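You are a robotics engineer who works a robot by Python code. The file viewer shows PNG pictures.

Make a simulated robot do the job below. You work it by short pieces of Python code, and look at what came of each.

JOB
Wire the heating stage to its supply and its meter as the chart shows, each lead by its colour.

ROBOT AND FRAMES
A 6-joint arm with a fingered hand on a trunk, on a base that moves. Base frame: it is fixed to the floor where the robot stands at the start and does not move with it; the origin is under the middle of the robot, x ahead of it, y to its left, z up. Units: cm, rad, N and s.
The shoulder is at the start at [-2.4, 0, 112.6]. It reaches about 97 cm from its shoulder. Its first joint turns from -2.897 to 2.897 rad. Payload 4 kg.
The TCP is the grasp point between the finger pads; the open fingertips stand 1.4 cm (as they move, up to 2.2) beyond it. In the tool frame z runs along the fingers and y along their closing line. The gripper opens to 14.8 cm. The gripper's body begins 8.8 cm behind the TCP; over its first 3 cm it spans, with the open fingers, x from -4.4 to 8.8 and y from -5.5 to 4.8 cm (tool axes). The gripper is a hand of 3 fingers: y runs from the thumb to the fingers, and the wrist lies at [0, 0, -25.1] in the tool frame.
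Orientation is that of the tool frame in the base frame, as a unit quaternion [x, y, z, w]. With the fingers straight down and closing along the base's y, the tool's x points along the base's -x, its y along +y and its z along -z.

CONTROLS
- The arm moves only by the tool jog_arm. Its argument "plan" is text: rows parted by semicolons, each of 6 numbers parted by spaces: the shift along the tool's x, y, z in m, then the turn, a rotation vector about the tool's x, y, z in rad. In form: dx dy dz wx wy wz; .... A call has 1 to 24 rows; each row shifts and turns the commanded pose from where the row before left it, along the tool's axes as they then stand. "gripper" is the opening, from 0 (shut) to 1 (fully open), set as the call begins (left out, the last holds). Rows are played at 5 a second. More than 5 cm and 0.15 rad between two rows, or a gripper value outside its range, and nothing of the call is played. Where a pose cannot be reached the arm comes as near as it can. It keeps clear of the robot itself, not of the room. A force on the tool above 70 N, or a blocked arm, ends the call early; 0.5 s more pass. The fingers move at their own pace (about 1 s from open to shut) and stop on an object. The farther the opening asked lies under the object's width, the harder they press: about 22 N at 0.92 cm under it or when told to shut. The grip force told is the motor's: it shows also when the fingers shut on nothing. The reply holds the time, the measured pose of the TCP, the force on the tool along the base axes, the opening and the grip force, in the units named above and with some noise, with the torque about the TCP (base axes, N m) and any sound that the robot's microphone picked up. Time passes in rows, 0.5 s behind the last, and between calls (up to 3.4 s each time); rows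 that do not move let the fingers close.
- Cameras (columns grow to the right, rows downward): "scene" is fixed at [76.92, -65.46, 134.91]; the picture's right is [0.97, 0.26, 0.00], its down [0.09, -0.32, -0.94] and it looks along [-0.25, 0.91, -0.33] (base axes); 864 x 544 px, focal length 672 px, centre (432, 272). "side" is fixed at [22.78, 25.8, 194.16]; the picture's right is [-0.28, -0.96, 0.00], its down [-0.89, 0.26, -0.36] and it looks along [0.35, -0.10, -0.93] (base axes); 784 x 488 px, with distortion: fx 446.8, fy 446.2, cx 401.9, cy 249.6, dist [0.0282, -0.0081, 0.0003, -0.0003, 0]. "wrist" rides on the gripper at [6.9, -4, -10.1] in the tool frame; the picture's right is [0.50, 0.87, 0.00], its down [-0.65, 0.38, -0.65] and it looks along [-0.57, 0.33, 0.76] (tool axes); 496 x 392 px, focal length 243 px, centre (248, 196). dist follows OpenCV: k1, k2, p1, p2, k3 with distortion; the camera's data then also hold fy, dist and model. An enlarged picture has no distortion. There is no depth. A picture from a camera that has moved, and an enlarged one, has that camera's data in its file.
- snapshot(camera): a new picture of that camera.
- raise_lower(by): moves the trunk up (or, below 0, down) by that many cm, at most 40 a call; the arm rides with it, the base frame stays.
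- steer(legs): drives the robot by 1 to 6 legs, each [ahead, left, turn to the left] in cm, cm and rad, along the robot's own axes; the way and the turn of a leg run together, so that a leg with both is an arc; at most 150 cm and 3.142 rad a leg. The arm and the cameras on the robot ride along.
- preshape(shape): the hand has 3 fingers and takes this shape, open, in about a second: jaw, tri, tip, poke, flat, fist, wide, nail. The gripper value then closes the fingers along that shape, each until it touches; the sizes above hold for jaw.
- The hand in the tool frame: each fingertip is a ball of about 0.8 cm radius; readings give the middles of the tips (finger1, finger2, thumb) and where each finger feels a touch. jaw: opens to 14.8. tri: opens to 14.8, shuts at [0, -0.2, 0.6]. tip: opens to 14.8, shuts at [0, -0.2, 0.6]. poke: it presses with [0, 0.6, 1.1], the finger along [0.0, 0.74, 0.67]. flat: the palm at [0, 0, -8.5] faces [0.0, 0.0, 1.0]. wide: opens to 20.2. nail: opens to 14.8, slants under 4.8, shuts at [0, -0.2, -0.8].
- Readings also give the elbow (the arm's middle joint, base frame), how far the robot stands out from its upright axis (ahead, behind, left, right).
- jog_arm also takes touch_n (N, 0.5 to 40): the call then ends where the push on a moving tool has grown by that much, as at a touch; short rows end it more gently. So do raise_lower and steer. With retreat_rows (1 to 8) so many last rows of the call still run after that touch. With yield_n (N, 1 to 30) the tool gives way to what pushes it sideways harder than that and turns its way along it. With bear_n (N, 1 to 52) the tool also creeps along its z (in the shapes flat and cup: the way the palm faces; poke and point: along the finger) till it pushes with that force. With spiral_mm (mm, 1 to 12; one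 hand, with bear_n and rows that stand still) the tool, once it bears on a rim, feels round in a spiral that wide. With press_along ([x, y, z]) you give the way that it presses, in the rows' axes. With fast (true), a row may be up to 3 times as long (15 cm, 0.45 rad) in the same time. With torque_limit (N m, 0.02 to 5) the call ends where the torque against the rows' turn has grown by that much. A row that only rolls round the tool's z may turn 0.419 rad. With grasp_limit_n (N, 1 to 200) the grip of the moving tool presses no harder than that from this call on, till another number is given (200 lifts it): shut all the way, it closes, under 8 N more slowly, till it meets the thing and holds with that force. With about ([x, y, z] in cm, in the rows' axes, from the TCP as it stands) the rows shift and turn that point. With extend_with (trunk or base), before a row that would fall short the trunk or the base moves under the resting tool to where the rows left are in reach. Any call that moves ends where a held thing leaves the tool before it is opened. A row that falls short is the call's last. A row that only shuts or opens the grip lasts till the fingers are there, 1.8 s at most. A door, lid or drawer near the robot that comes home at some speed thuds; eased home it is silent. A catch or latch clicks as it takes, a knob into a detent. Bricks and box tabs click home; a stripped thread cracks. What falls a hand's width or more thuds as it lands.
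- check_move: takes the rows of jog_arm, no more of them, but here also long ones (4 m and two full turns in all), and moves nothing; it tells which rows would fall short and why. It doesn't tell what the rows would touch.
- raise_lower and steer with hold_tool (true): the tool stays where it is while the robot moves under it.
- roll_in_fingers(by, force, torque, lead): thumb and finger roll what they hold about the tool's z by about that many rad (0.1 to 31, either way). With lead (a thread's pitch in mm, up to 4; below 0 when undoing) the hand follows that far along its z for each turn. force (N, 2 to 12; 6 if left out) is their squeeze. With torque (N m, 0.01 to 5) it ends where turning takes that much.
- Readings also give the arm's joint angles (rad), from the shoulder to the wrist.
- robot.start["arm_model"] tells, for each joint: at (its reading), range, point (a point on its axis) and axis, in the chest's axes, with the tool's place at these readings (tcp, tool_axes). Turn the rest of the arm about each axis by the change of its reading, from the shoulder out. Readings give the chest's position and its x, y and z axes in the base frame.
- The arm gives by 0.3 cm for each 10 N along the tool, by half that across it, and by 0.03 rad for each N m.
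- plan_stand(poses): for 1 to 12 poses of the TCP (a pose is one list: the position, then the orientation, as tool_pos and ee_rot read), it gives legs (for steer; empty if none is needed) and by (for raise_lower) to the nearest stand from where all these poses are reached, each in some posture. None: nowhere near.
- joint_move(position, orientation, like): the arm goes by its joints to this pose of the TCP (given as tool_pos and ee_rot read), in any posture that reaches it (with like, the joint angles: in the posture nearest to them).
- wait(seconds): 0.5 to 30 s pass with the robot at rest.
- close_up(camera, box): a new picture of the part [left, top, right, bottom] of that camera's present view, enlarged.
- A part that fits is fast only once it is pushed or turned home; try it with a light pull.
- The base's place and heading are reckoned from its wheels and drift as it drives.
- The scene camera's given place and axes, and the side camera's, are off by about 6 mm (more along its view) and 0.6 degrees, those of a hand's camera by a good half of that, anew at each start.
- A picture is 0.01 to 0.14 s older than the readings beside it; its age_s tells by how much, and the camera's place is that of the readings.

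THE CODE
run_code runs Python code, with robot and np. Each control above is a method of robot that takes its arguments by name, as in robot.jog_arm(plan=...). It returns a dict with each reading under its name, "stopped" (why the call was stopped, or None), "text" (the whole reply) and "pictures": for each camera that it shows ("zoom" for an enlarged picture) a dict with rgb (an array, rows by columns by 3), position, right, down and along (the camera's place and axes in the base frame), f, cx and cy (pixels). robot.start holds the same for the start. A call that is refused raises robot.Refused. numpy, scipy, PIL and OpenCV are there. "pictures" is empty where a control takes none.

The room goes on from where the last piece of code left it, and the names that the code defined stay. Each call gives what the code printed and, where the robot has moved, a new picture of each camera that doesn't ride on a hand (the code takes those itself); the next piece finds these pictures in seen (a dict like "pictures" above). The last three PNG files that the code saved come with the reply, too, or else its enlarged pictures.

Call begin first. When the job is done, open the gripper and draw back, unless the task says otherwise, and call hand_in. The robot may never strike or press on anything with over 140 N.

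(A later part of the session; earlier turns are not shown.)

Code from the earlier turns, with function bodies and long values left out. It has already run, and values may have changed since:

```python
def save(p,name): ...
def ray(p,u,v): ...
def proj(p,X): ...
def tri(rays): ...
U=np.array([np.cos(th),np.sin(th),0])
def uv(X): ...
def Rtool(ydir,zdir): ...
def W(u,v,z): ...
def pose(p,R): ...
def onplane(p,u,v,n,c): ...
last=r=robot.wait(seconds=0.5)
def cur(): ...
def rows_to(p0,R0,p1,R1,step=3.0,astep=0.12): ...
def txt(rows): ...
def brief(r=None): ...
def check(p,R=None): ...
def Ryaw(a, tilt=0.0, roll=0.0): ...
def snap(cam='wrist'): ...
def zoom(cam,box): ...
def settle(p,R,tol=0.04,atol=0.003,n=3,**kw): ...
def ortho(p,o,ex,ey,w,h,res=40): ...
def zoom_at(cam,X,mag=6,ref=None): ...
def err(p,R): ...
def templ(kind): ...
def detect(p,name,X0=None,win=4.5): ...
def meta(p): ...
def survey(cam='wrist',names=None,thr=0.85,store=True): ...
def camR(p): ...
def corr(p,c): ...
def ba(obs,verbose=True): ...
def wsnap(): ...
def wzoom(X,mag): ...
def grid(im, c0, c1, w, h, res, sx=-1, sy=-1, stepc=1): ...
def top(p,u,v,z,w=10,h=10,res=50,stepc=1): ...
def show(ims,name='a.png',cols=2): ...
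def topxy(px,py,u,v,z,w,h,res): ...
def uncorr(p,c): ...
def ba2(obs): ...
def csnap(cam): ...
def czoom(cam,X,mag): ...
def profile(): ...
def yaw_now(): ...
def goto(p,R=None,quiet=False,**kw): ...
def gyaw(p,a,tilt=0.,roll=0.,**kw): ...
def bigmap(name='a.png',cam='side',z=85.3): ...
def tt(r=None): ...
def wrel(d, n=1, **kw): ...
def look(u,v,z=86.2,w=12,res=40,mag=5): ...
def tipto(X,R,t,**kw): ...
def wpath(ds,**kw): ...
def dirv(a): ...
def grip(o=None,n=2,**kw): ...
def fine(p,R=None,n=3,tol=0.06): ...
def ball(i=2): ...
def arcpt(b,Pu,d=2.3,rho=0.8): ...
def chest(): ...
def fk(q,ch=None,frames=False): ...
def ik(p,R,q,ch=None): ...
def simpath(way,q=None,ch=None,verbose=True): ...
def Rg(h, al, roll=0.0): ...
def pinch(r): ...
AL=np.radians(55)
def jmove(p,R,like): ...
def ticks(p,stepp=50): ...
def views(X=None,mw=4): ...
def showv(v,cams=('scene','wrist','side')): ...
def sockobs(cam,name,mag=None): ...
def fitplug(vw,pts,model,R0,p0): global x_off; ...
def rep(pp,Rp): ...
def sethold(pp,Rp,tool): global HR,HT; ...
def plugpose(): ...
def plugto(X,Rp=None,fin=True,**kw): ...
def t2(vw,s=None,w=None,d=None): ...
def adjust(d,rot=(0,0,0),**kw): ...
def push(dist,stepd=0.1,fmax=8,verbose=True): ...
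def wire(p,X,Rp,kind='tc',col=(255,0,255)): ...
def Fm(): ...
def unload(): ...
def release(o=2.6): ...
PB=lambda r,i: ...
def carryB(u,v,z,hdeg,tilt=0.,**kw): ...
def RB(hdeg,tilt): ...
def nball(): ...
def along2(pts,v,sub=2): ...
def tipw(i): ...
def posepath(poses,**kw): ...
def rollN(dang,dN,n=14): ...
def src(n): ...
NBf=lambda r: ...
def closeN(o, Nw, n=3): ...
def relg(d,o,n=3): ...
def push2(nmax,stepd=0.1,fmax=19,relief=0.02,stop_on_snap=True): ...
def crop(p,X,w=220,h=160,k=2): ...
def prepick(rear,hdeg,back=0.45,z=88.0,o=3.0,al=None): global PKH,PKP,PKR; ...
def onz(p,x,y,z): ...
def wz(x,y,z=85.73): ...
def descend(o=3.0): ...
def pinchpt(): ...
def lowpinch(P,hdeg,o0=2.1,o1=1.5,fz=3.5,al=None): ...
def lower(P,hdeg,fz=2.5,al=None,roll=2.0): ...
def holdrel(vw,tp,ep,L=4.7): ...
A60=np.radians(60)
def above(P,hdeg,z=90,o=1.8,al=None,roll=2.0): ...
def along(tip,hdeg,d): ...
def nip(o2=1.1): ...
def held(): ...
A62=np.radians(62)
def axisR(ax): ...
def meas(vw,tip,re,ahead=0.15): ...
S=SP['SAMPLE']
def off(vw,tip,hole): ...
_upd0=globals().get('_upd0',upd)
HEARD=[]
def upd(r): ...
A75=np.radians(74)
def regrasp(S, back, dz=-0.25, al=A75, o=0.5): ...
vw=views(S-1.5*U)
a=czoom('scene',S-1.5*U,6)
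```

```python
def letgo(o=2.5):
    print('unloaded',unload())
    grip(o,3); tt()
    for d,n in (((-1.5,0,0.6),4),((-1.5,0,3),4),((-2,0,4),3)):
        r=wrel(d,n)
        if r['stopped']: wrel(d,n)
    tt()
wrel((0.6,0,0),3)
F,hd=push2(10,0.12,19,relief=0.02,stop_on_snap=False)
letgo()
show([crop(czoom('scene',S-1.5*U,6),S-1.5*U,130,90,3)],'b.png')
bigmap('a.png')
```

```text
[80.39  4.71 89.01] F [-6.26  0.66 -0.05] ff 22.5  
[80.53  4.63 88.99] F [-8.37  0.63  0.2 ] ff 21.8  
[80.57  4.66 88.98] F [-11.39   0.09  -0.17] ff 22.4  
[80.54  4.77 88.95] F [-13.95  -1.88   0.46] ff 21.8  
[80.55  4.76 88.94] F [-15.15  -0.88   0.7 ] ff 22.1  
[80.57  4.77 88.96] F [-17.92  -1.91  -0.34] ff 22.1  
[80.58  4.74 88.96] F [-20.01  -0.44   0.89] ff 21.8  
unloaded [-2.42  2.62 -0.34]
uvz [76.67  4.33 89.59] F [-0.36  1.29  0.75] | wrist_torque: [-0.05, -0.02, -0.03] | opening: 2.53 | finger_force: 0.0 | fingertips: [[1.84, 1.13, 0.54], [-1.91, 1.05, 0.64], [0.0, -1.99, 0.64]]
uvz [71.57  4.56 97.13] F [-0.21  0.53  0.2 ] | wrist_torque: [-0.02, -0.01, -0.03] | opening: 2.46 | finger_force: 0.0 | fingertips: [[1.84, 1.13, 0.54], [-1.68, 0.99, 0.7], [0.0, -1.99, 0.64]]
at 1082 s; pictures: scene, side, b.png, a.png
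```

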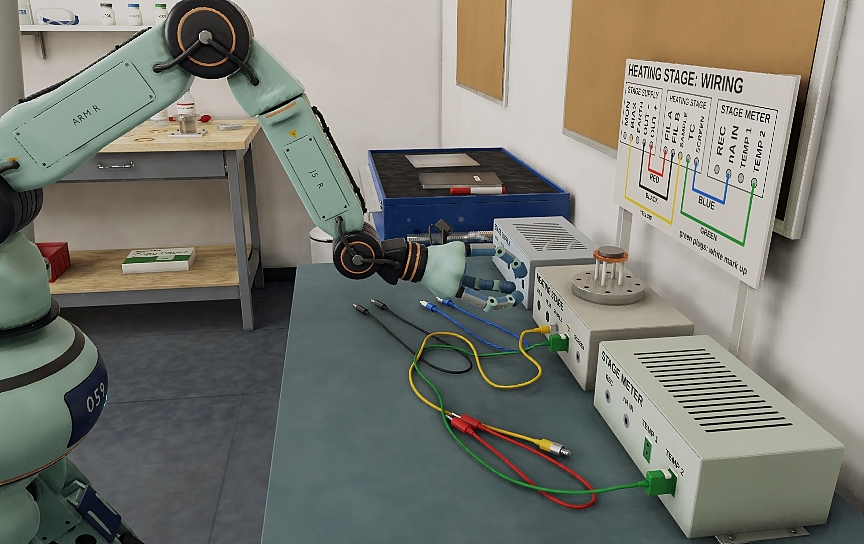

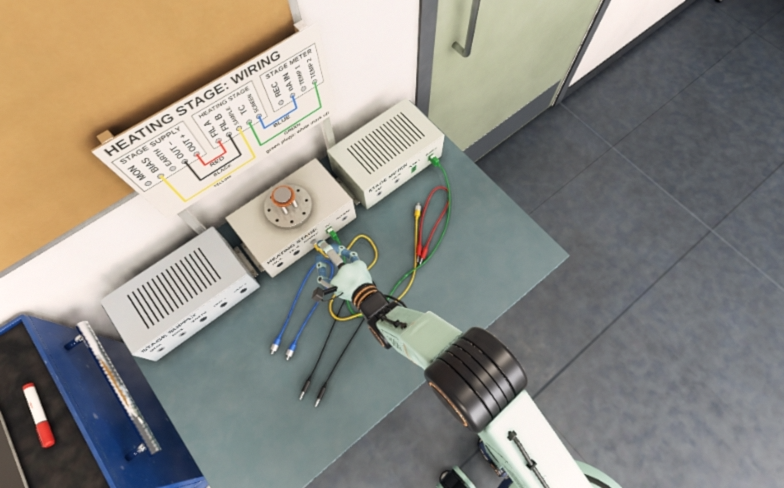

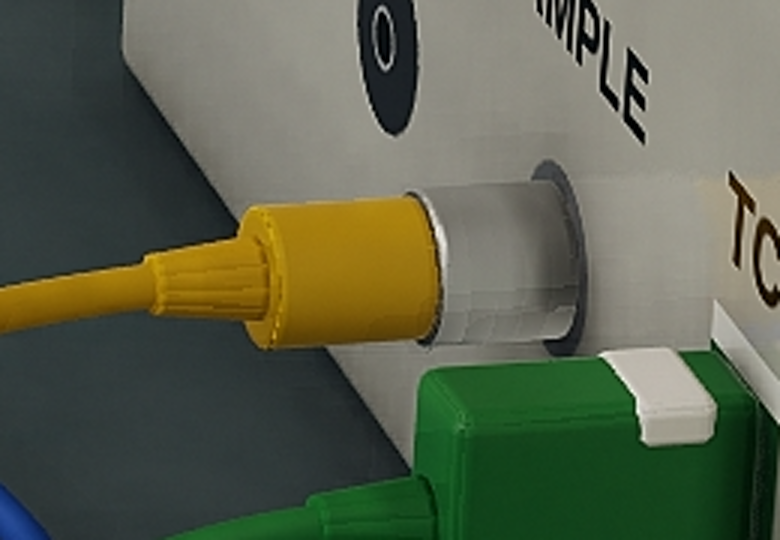

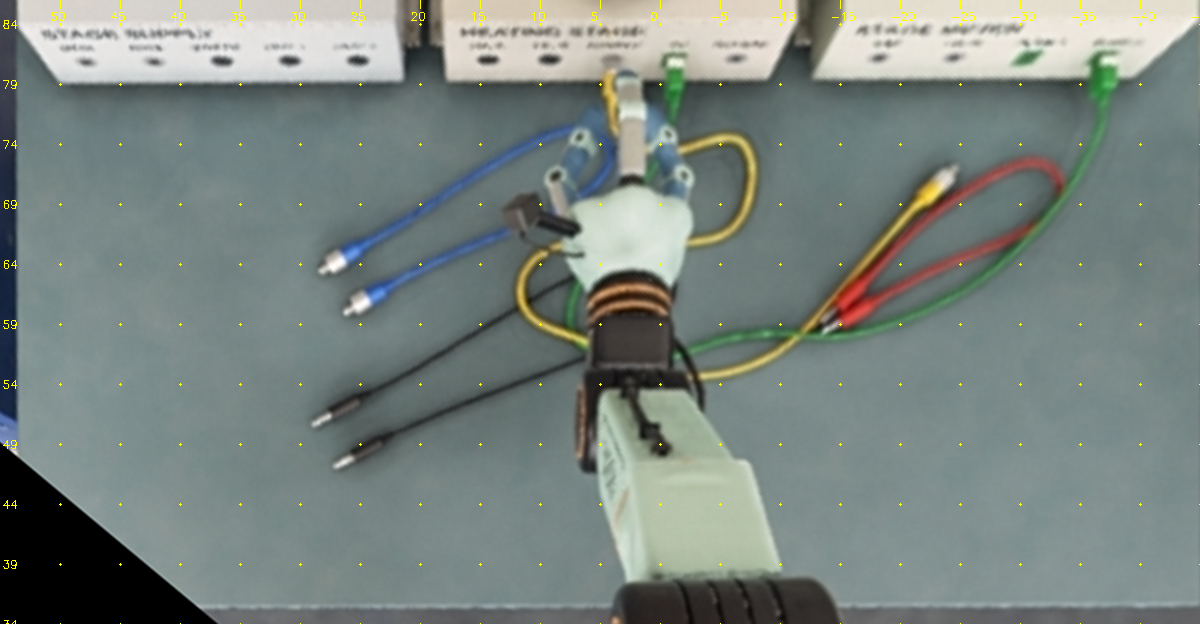

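```python
pd=czoom('side',W(66,-20,86),5); ps=czoom('scene',W(66,-20,86),5)
show([top(pd,66,-21,85.65,22,18,45)],'a.png'); show([ps],'b.png')
```

```text
at 1082 s; pictures: a.png, b.png
```

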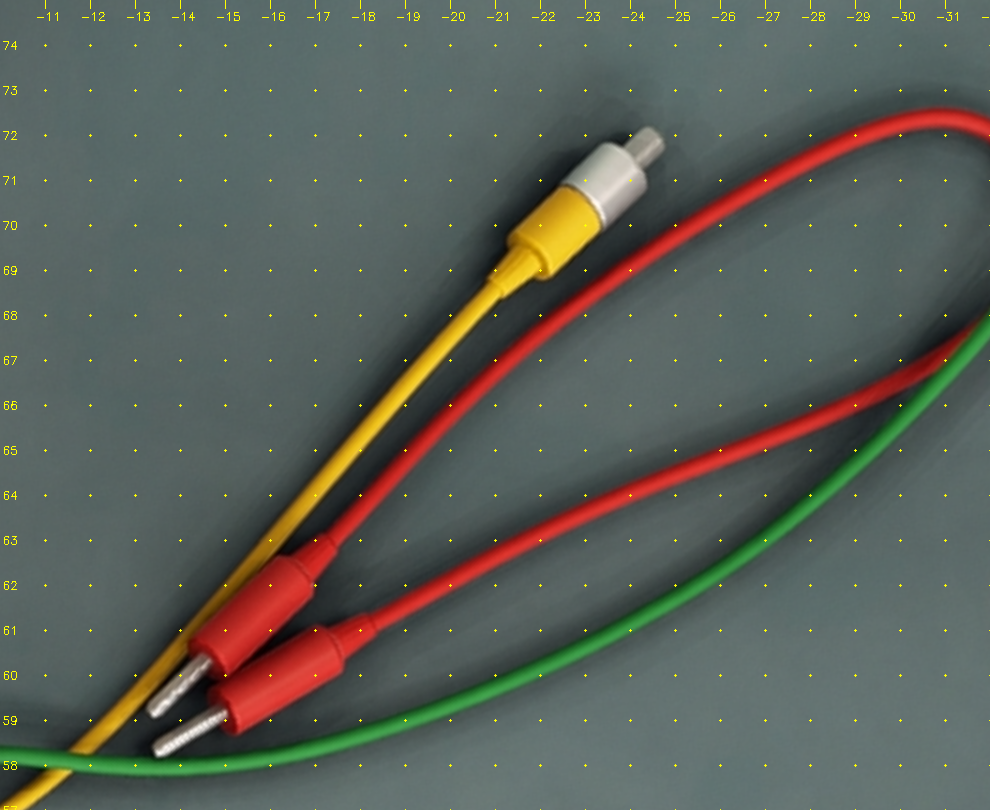

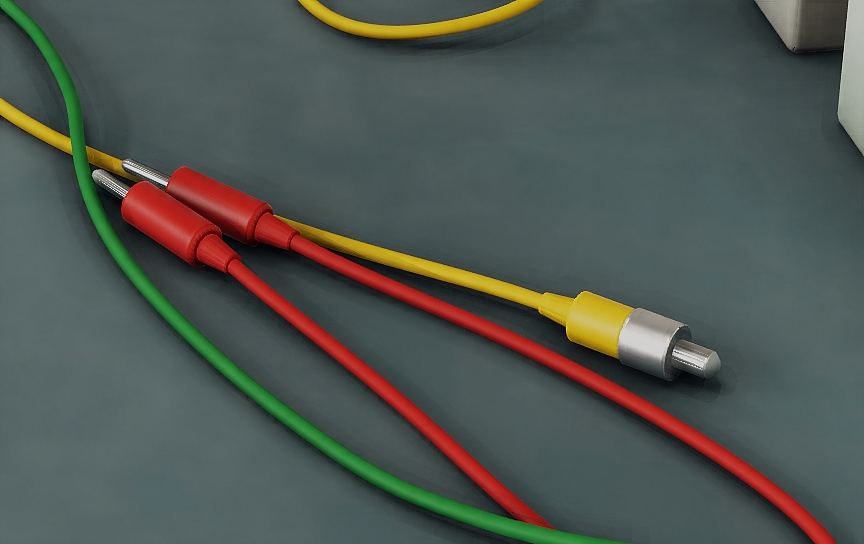

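```python
hd=-46.0
P=along((72.0,-24.6),hd,2.9); print(P)
above(P,hd,z=88.5)
R=Rg(np.radians(hd),AL,np.radians(2)); pt=pinchpt()
tipto(W(*P,86.42),R,pt,step=0.2,touch_n=2.5); tt(); print([tipw(i) for i in range(3)])
h=np.radians(hd); lf=np.array([-np.sin(h),np.cos(h)])
P1=P+1.2*lf
tipto(W(*P1,86.4),R,pt,step=0.15); tt()
vw=views(); showv(vw,cams=('scene','wrist'))
```

```text
[ 69.99 -22.51]
[ 69.92 -22.56  94.5 ] q [ 0.19  0.82  1.48  1.28 -0.48  0.22] maxstep 0.16 min|q6| 0.48 
[ 69.92 -22.56  89.5 ] q [ 0.18  0.92  1.45  1.16 -0.5   0.36] maxstep 0.07 min|q6| 0.49 
[ 69.92 -22.56  86.8 ] q [ 0.18  0.98  1.43  1.11 -0.52  0.42] maxstep 0.03 min|q6| 0.51 
uvz [ 69.92 -22.43  89.56] F [0.35 0.07 0.  ] | wrist_torque: [0.01, 0.02, -0.01] | opening: 1.82 | finger_force: 0.0 | fingertips: [[1.53, 0.9, 0.67], [-1.45, 0.84, 0.63], [0.08, -1.73, 0.54]]
uvz [ 70.04 -22.72  87.33] F(uvz) [ 1.19 -0.51 -0.5 ] open 1.82 ff 0.1 stop None
uvz [ 70.04 -22.72  87.33] F [ 1.19 -0.51 -0.5 ] | wrist_torque: [-0.01, 0.02, 0.0] | opening: 1.82 | finger_force: 0.1 | fingertips: [[1.53, 0.9, 0.67], [-1.45, 0.84, 0.63], [0.08, -1.73, 0.54]]
[array([ 71.1 , -23.88,  88.4 ]), array([ 69.04, -23.73,  86.24]), array([ 71.16, -21.62,  86.42])]
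uvz [ 70.56 -21.54  87.69] F(uvz) [ 0.63 -0.05  0.6 ] open 1.82 ff 0.0 stop None
uvz [ 70.56 -21.54  87.69] F [ 0.63 -0.05  0.6 ] | wrist_torque: [0.01, 0.0, -0.05] | opening: 1.82 | finger_force: 0.0 | fingertips: [[1.53, 0.9, 0.67], [-1.45, 0.84, 0.63], [0.08, -1.73, 0.54]]
at 1093 s; pictures: scene, side, a.png, b.png
```

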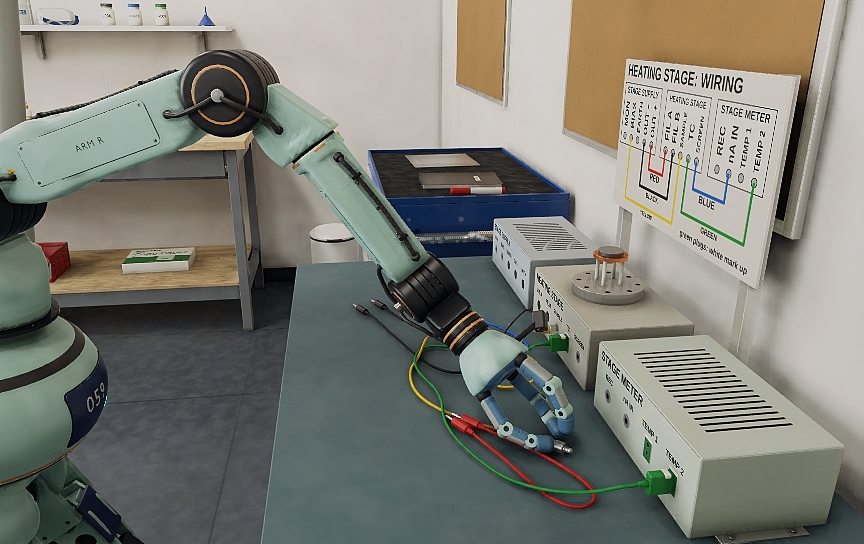

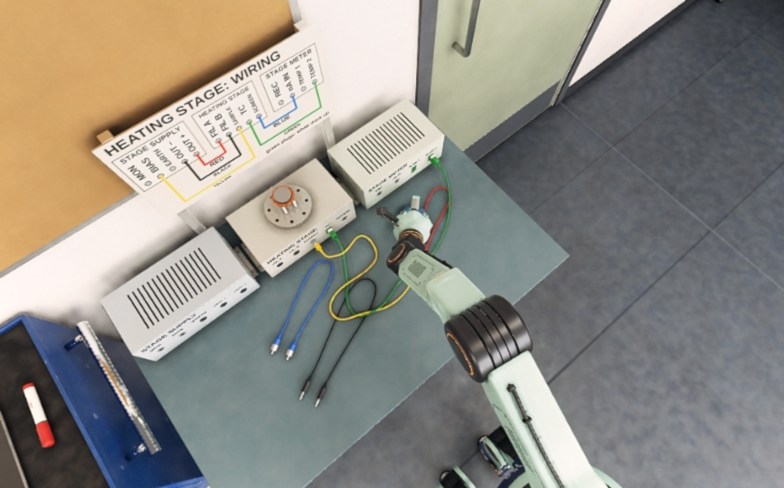

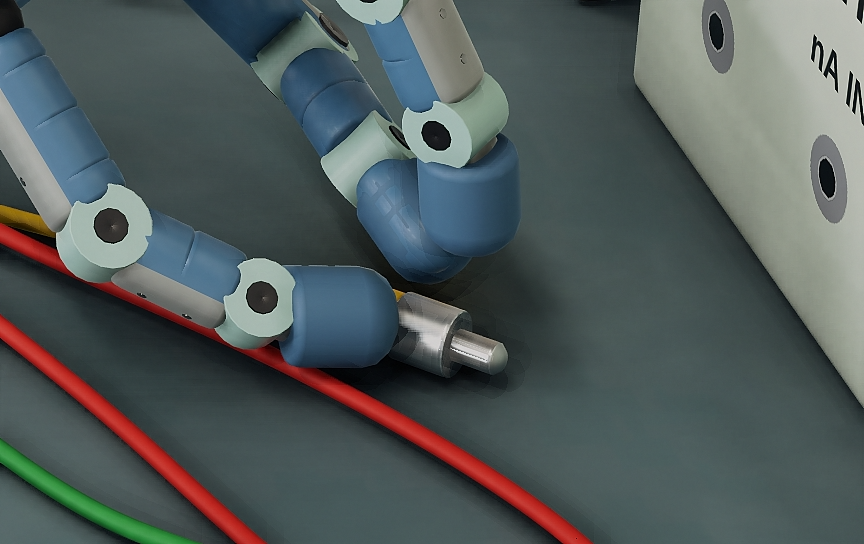

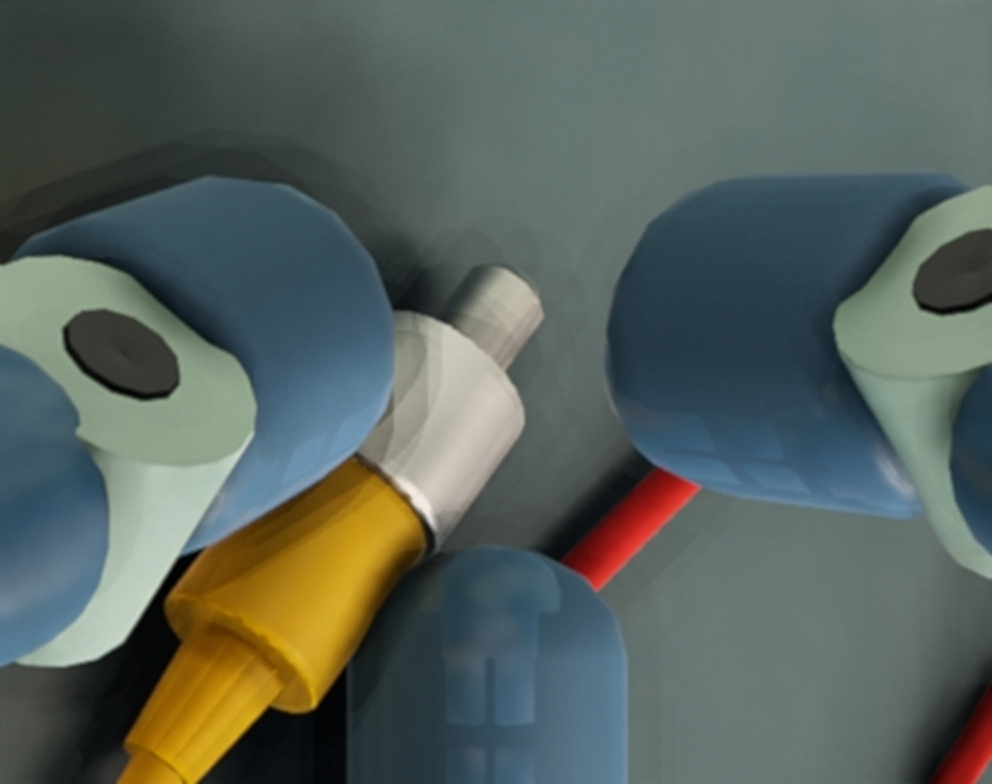

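```python
hd2=-38.0
R=Rg(np.radians(hd2),AL,np.radians(2))
P2=P+3.7*lf
tipto(W(*P2,86.25),R,pt,step=0.2,astep=0.02); tt()
vw=views(); showv(vw,cams=('scene','wrist')); print([tipw(i) for i in range(3)])
```

```text
uvz [ 72.68 -20.13  87.19] F(uvz) [-0.55  0.24  0.3 ] open 1.82 ff 0.0 stop None
uvz [ 72.68 -20.13  87.19] F [-0.55  0.24  0.3 ] | wrist_torque: [0.0, -0.02, 0.02] | opening: 1.82 | finger_force: 0.0 | fingertips: [[1.53, 0.9, 0.67], [-1.45, 0.84, 0.63], [0.08, -1.73, 0.54]]
[array([ 73.88, -21.13,  88.27]), array([ 71.84, -21.27,  86.1 ]), array([ 73.64, -18.89,  86.28])]
at 1096 s; pictures: scene, side, a.png, b.png
```

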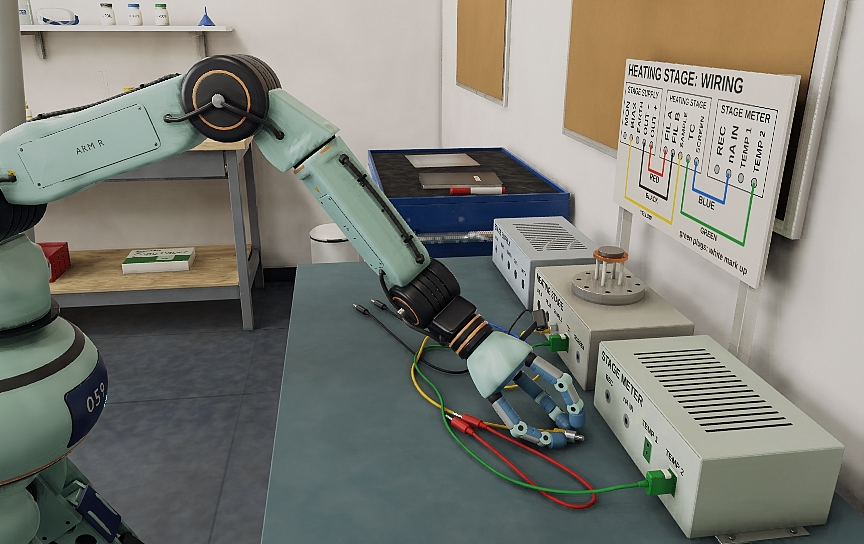

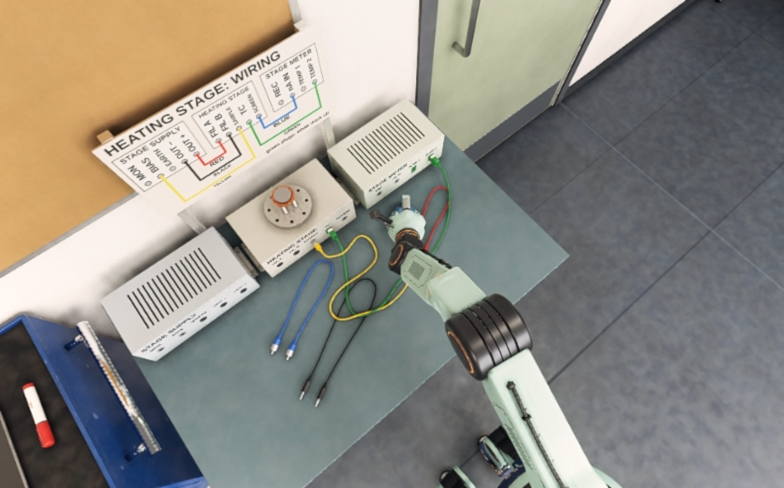

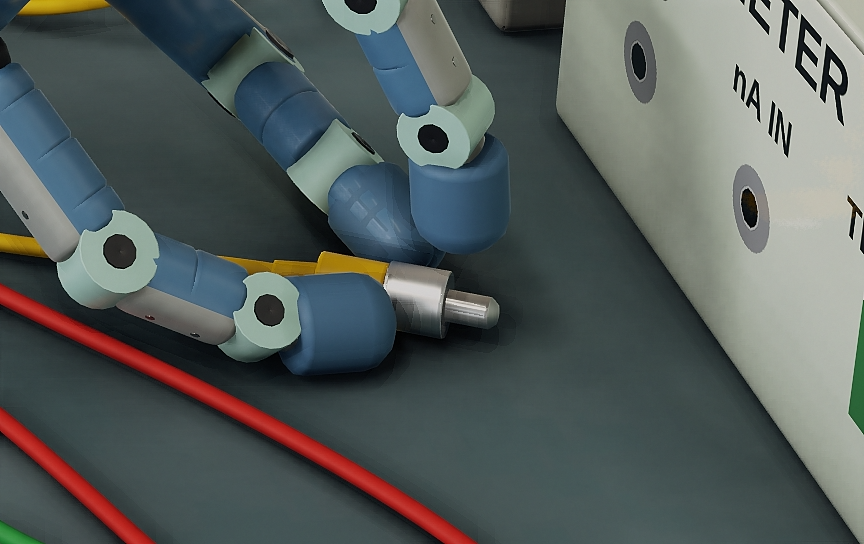

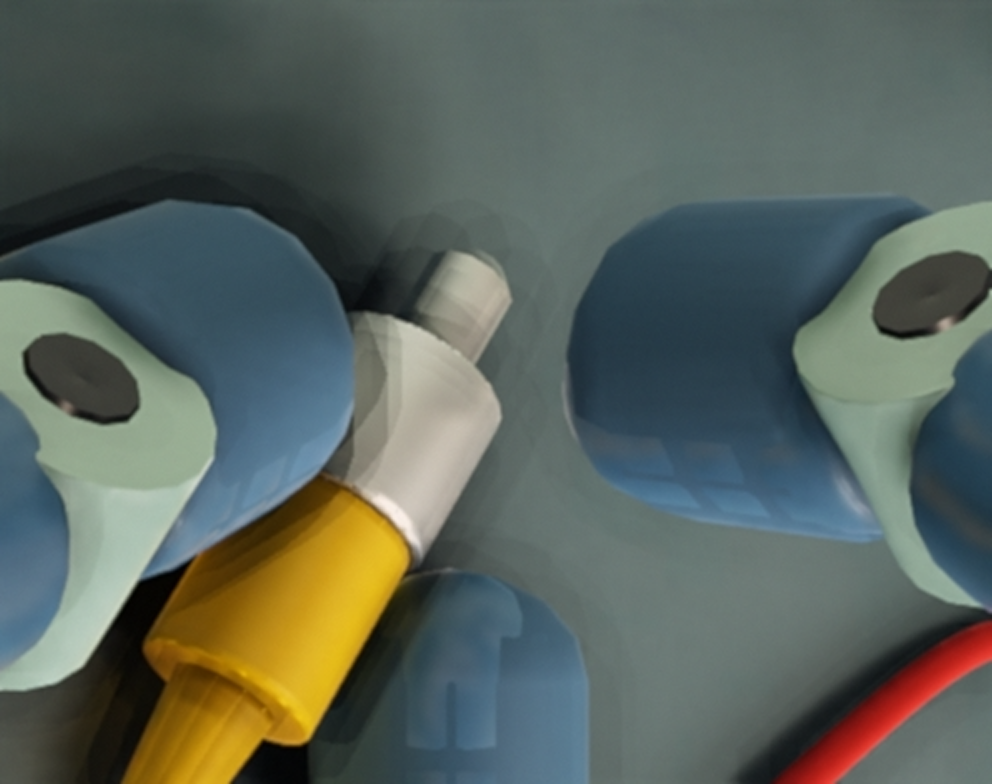

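```python
t=t2(vw,s=(494,313),w=(478,280))[0]; e=t2(vw,s=(275,273),w=(135,860))[0]
print(uv(t),uv(e))
t=uv(t); rear=wz(222,700,85.62); print(rear,np.degrees(np.arctan2(*(t-rear)[[1,0]])),np.linalg.norm(t-rear))
hd=float(np.degrees(np.arctan2(*(t-rear)[[1,0]]))); P=along(t,hd,3.05); print(P,hd)
def lower2(P,hdeg,fz=2.5,roll=1.5):
    R=Rg(np.radians(hdeg),AL,np.radians(roll)); pt=pinchpt()
    tipto(W(P[0],P[1],86.15),R,pt,step=0.15,astep=0.02,quiet=True,touch_n=3)
    for i in range(8):
        F=Fm()
        if F[2]>fz or (tipw(1)[2]+tipw(2)[2])/2<85.7: break
        wrel((0,0,-0.1),2)
    tt(); print('down',[tipw(i) for i in range(3)])
lower2(P,hd)
vw=views(); showv(vw,cams=('scene','wrist'))
```

```text
[ 74.76 -21.48  85.56] [ 70.54 -18.89  85.34]
[ 71.37 -19.21  85.62] -33.82269146158015 4.071194393527778
[ 72.22 -19.78] -33.82269146158015
uvz [ 72.15 -19.74  86.93] F [ 0.15 -0.22  2.89] | wrist_torque: [-0.06, 0.0, 0.01] | opening: 1.9 | finger_force: 0.0 | fingertips: [[1.53, 0.9, 0.67], [-1.46, 0.83, 0.66], [0.08, -1.73, 0.54]] | touch: [-, [-2.24, 0.79, 1.07], [-0.51, -1.86, 1.46]]
down [array([ 73.42, -20.65,  88.  ]), array([ 71.4 , -20.94,  85.81]), array([ 73.01, -18.43,  86.02])]
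at 1103 s; pictures: scene, side, a.png, b.png
```

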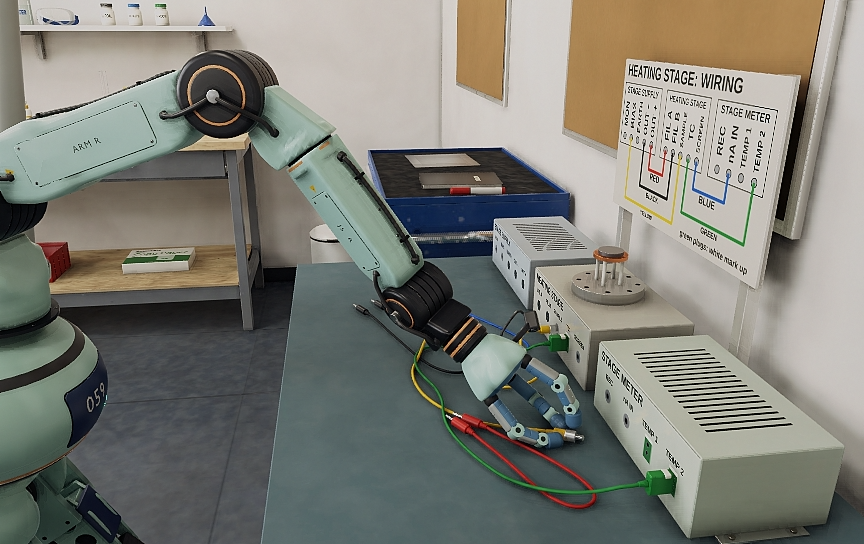

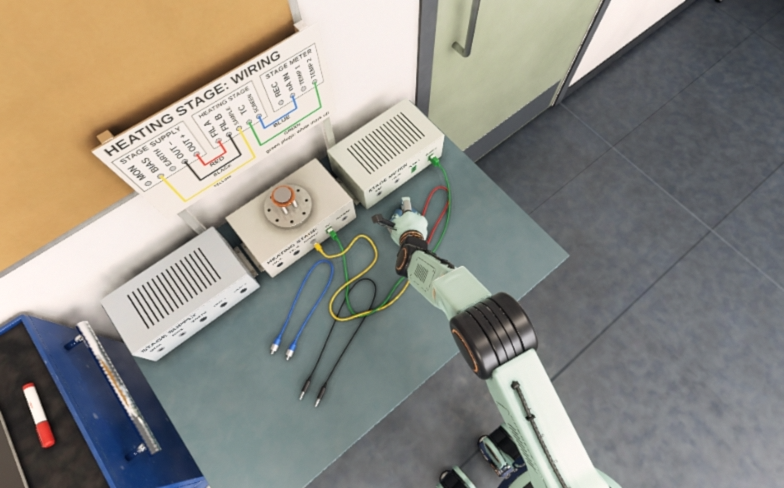

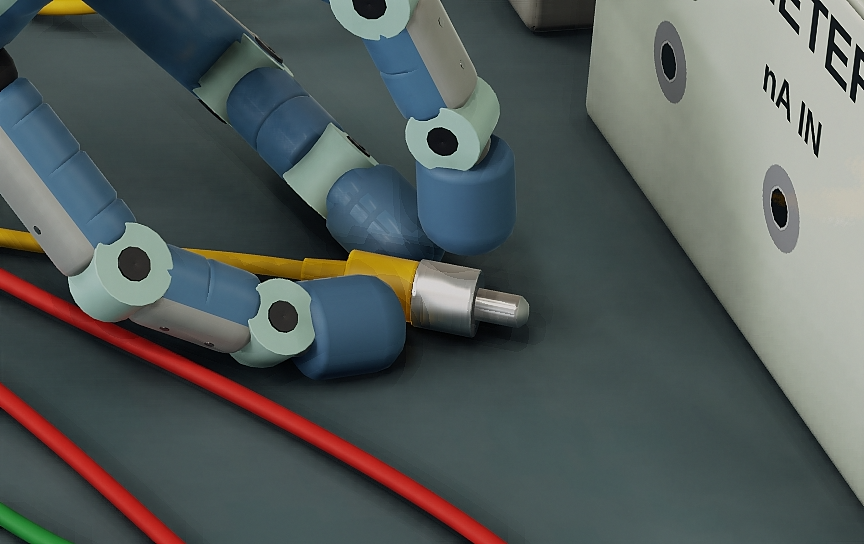

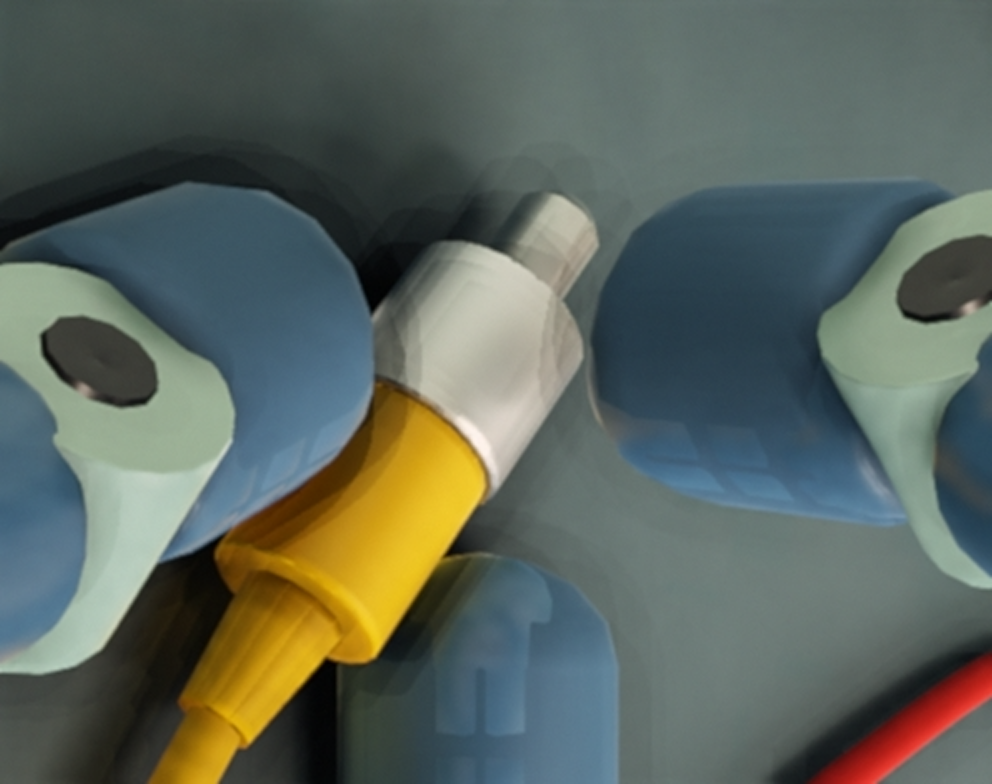

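```python
d2r=np.radians
way=[(W(70,-17,93),Rg(d2r(-20),A60)),(W(67,-6,94.5),Rg(d2r(25),A60)),(W(63,7,94.5),Rg(d2r(60),A60)),(W(58,22,93.5),Rg(d2r(75),A60)),(W(56,36,92.5),Rg(d2r(75),A60)),(W(55,50,92),Rg(d2r(75),A60)),(W(66,44,92),Rg(d2r(30),A60)),(W(72,41.2,90.2),Rg(0,A62)),(W(76.5,41.2,89.5),Rg(0,A75))]
q,ok=simpath(way)
def carry(ws,step=0.8):
    for p,R in ws:
        goto(p,R,step=step,astep=0.05,quiet=True); tt()
        if last['stopped'] or not held(): print('STOP'); return False
    return True
if ok:
    wrel((0,0,-0.06),1)
    nip(); r=wrel((-0.3,0.2,1.5),5)
    if held(): carry(way[:3])
```

```text
[ 70. -17.  93.] q [ 0.23  0.8   1.69  0.17 -0.51  0.98] maxstep 0.23 min|q6| 0.44 
[67.  -6.  94.5] q [ 0.35  0.76  1.72 -1.16 -0.76  1.65] maxstep 0.18 min|q6| 0.53 
[63.   7.  94.5] q [ 0.26  0.82  1.57 -1.69 -1.03  1.79] maxstep 0.09 min|q6| 0.80 
[58.  22.  93.5] q [ 0.03  0.8   1.64 -1.7  -1.02  1.72] maxstep 0.04 min|q6| 1.02 
[56.  36.  92.5] q [-0.23  0.82  1.66 -1.47 -0.86  1.68] maxstep 0.04 min|q6| 0.86 
[55. 50. 92.] q [-0.47  0.91  1.49 -1.34 -0.69  1.76] maxstep 0.04 min|q6| 0.69 
[66. 44. 92.] q [-0.55  0.91  1.48  0.12 -0.41  0.89] maxstep 0.21 min|q6| 0.41 
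[72.  41.2 90.2] q [-0.63  1.12  1.1   1.26 -0.61  0.1 ] maxstep 0.22 min|q6| 0.43 
[76.5 41.2 89.5] q [-0.61  1.31  0.87  1.03 -0.71  0.25] maxstep 0.14 min|q6| 0.67 
uvz [ 72.18 -19.84  86.63] F [ 0.05 -0.89  2.1 ] | wrist_torque: [-0.02, -0.03, 0.0] | opening: 1.6 | finger_force: 2.1 | fingertips: [[1.0, 0.62, 0.41], [-1.24, 0.93, 0.46], [0.03, -1.35, 0.5]] | touch: [-, [-1.14, 0.23, 0.56], [-0.36, -1.07, 0.93]]
    [array([ 72.99, -20.45,  87.35]), array([ 71.42, -21.02,  85.82]), array([ 72.89, -18.86,  85.85])]
uvz [ 72.07 -19.98  87.15] F [-0.14  0.15 -0.03] | wrist_torque: [0.02, 0.0, -0.02] | opening: 1.4 | finger_force: 4.2 | fingertips: [[0.79, 0.48, 0.27], [-1.1, 0.8, 0.52], [0.0, -1.41, 0.6]] | touch: [-, [-0.88, 0.18, 0.59], [-0.35, -1.01, 0.73]]
uvz [ 69.88 -16.89  92.97] F [ 0.24 -0.21  0.2 ] | wrist_torque: [0.0, 0.05, -0.01] | opening: 1.31 | finger_force: 3.4 | fingertips: [[0.82, 0.52, 0.37], [-1.22, 0.79, 0.66], [0.0, -1.41, 0.6]] | touch: [-, [-1.03, 0.21, 0.56], [-0.39, -1.02, 0.7]]
uvz [67.16 -6.28 94.54] F [ 0.67  0.04 -0.7 ] | wrist_torque: [-0.01, -0.01, 0.01] | opening: 1.3 | finger_force: 3.3 | fingertips: [[0.82, 0.52, 0.37], [-1.22, 0.79, 0.66], [0.02, -1.48, 0.56]] | touch: [-, [-1.02, 0.18, 0.56], [-0.4, -0.88, 0.69]]
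uvz [62.9   7.11 94.43] F [-0.31  0.79  0.3 ] | wrist_torque: [-0.02, 0.01, -0.01] | opening: 1.34 | finger_force: 3.0 | fingertips: [[1.02, 0.5, 0.45], [-1.22, 0.79, 0.66], [-0.03, -1.44, 0.65]] | touch: [-, [-0.96, 0.26, 0.55], [-0.46, -0.9, 0.71]]
at 1118 s; pictures: scene, side
```

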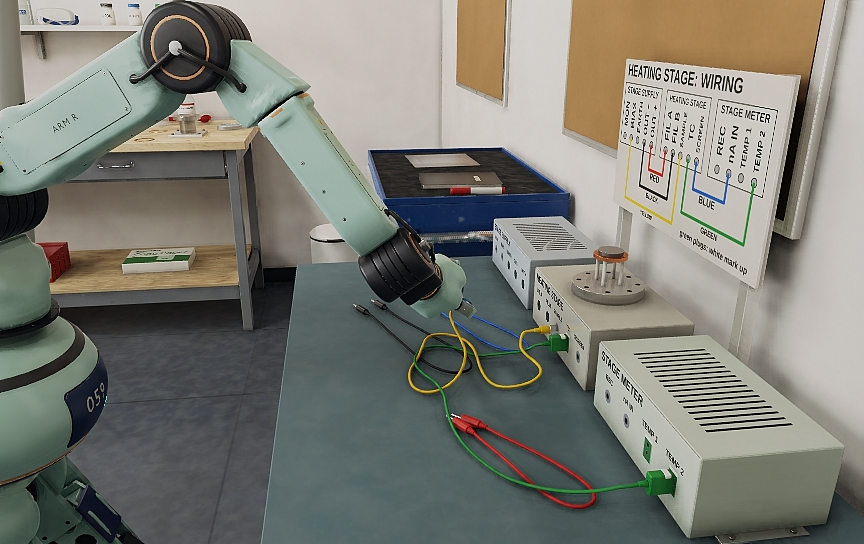

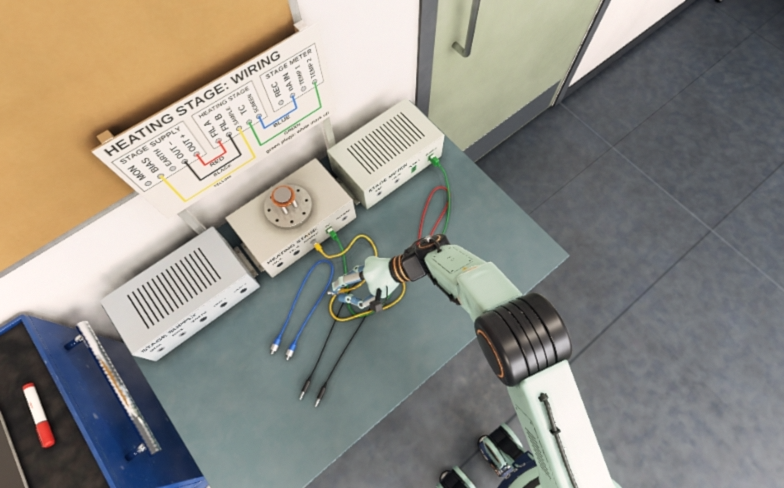

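```python
carry(way[3:5])
bigmap('a.png')
show([czoom('scene',W(58,8,87),3.5)],'b.png')
```

```text
uvz [58.01 22.07 93.59] F [0.24 0.55 0.  ] | wrist_torque: [0.0, 0.0, 0.03] | opening: 1.24 | finger_force: 3.0 | fingertips: [[0.77, 0.48, 0.38], [-1.14, 0.61, 0.6], [-0.03, -1.44, 0.65]] | touch: [-, [-1.05, 0.08, 0.71], [-0.36, -1.03, 0.65]]
uvz [55.96 35.95 92.6 ] F [ 0.07 -0.35 -0.8 ] | wrist_torque: [-0.04, 0.0, -0.04] | opening: 1.25 | finger_force: 2.5 | fingertips: [[0.77, 0.48, 0.38], [-1.15, 0.71, 0.57], [-0.03, -1.44, 0.65]] | touch: [-, [-1.02, 0.09, 0.72], [-0.41, -0.92, 0.77]]
at 1127 s; pictures: scene, side, a.png, b.png
```

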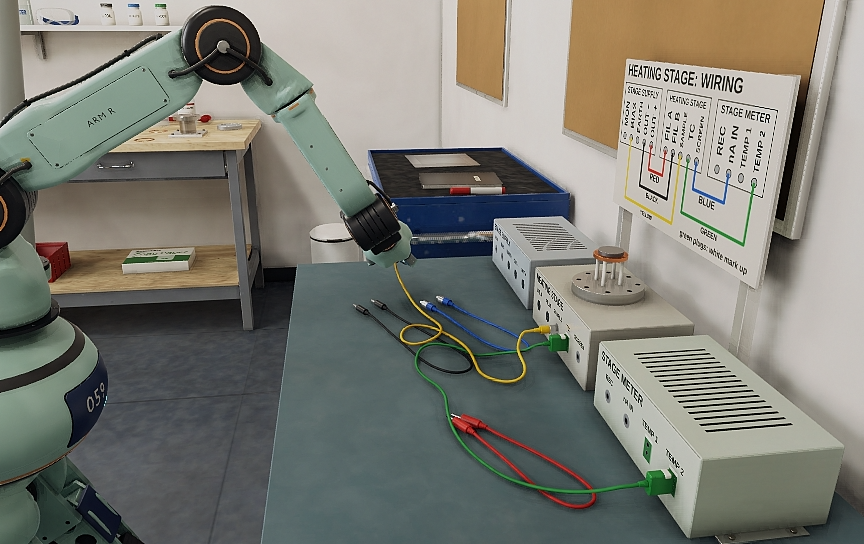

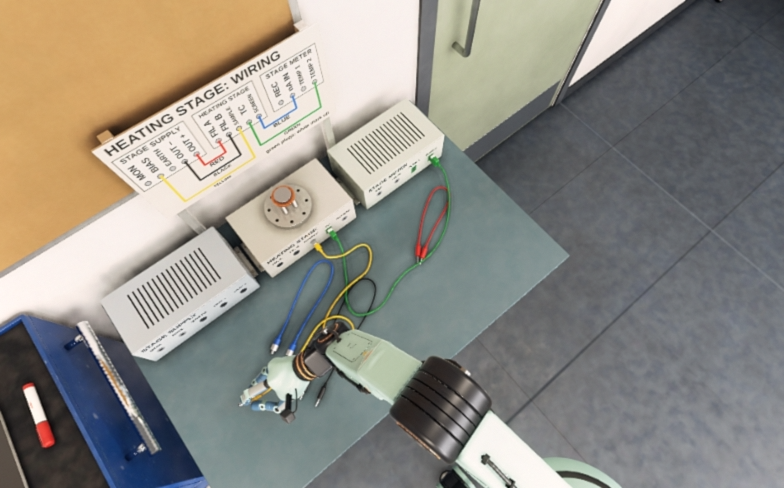

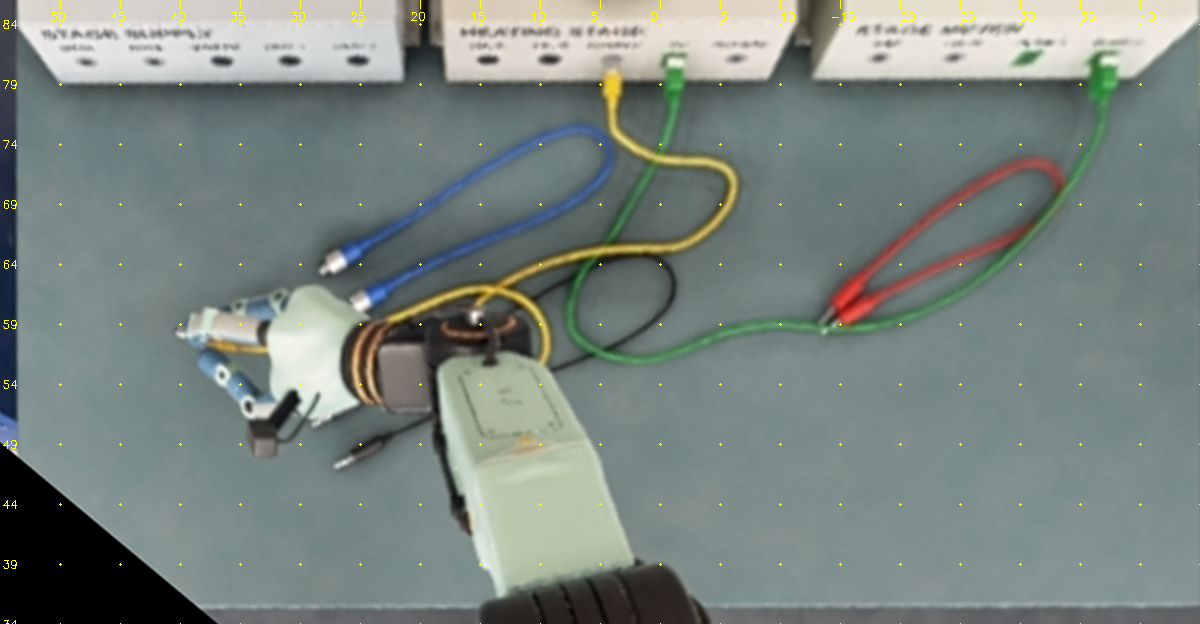

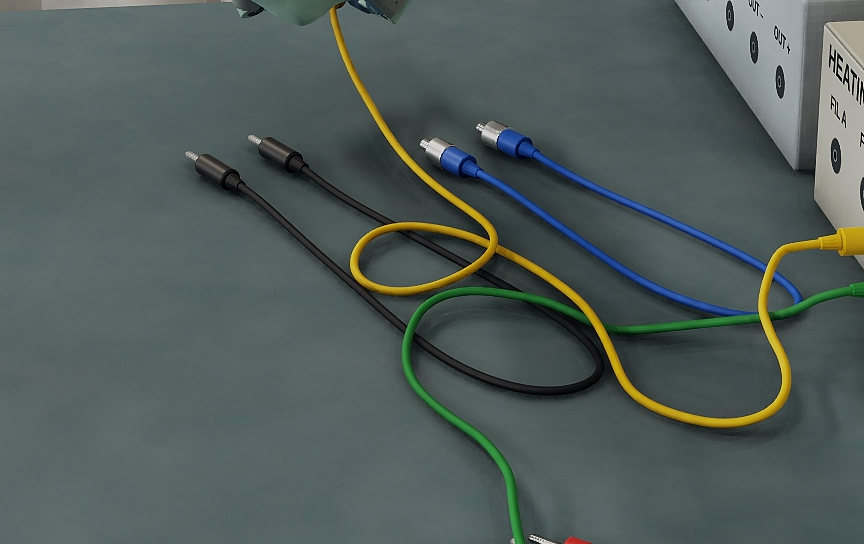

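```python
carry([(W(53,50,91.5),Rg(d2r(70),A60)),(W(62,48,91.5),Rg(d2r(35),A60))])
bigmap('a.png')
```

```text
uvz [53.13 49.97 91.51] F [ 0.55 -1.   -0.2 ] | wrist_torque: [-0.02, -0.02, 0.0] | opening: 1.36 | finger_force: 3.1 | fingertips: [[0.77, 0.48, 0.38], [-1.1, 0.79, 0.43], [-0.05, -1.42, 0.47]] | touch: [-, [-1.03, 0.22, 0.62], [-0.42, -0.92, 0.73]]
uvz [61.98 48.01 91.41] F [ 0.43 -0.51  0.5 ] | wrist_torque: [0.03, 0.01, -0.01] | opening: 1.23 | finger_force: 3.5 | fingertips: [[0.77, 0.48, 0.38], [-1.06, 0.77, 0.54], [-0.02, -1.31, 0.47]] | touch: [-, [-1.0, 0.24, 0.69], [-0.38, -0.9, 0.7]]
at 1134 s; pictures: scene, side, a.png
```

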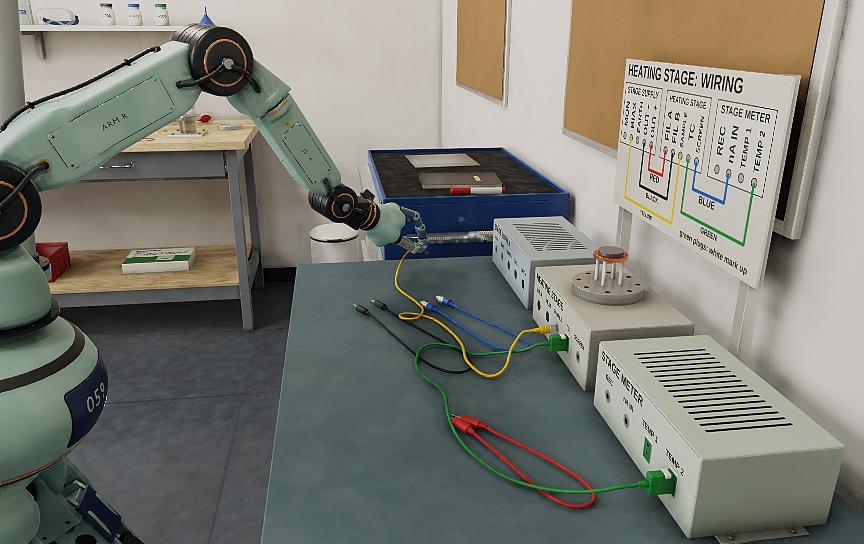

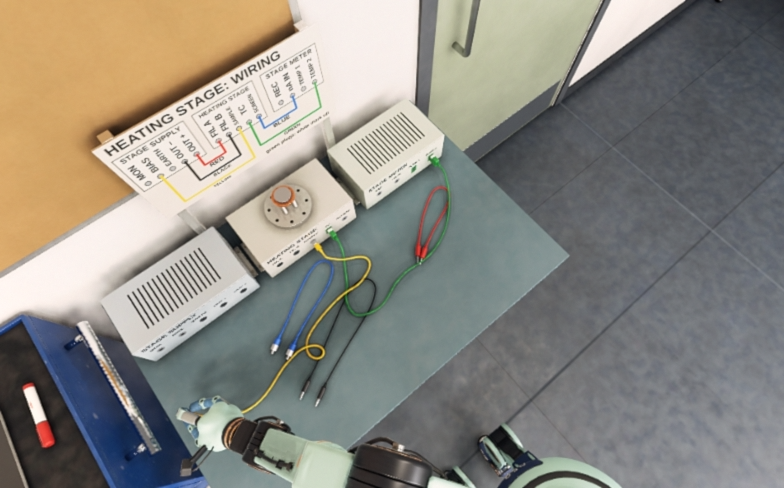

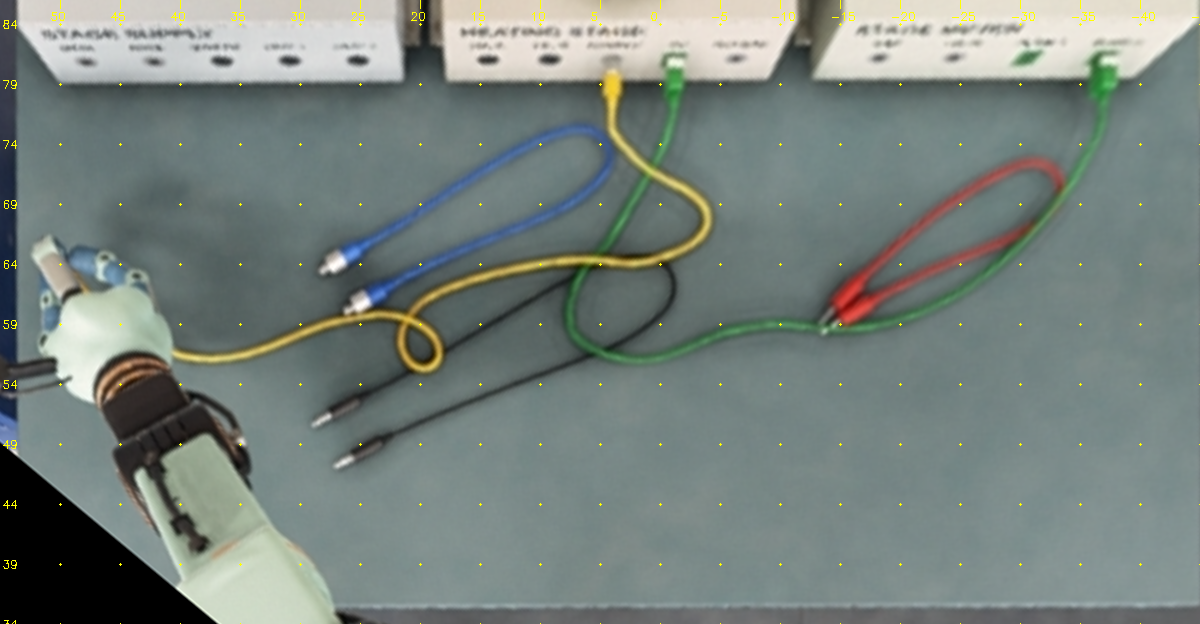

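```python
carry([(W(66,42,91),Rg(d2r(10),A62)),(W(71.5,41.2,90.3),Rg(0,A62))],step=0.6)
vw=views(); showv(vw)
```

```text
uvz [66.05 41.99 91.11] F [-0.21 -0.24  0.2 ] | wrist_torque: [-0.03, -0.02, 0.02] | opening: 1.22 | finger_force: 3.3 | fingertips: [[0.77, 0.48, 0.38], [-1.19, 0.74, 0.64], [0.02, -1.37, 0.63]] | touch: [-, [-1.1, 0.11, 0.62], [-0.37, -0.93, 0.61]]
uvz [71.38 41.07 90.2 ] F [-0.08  0.58  0.4 ] | wrist_torque: [0.0, 0.01, 0.0] | opening: 1.22 | finger_force: 2.7 | fingertips: [[0.77, 0.48, 0.38], [-1.19, 0.74, 0.64], [0.02, -1.37, 0.63]] | touch: [-, [-1.06, 0.11, 0.75], [-0.42, -0.88, 0.72]]
at 1139 s; pictures: scene, side, a.png, b.png, c.png
```

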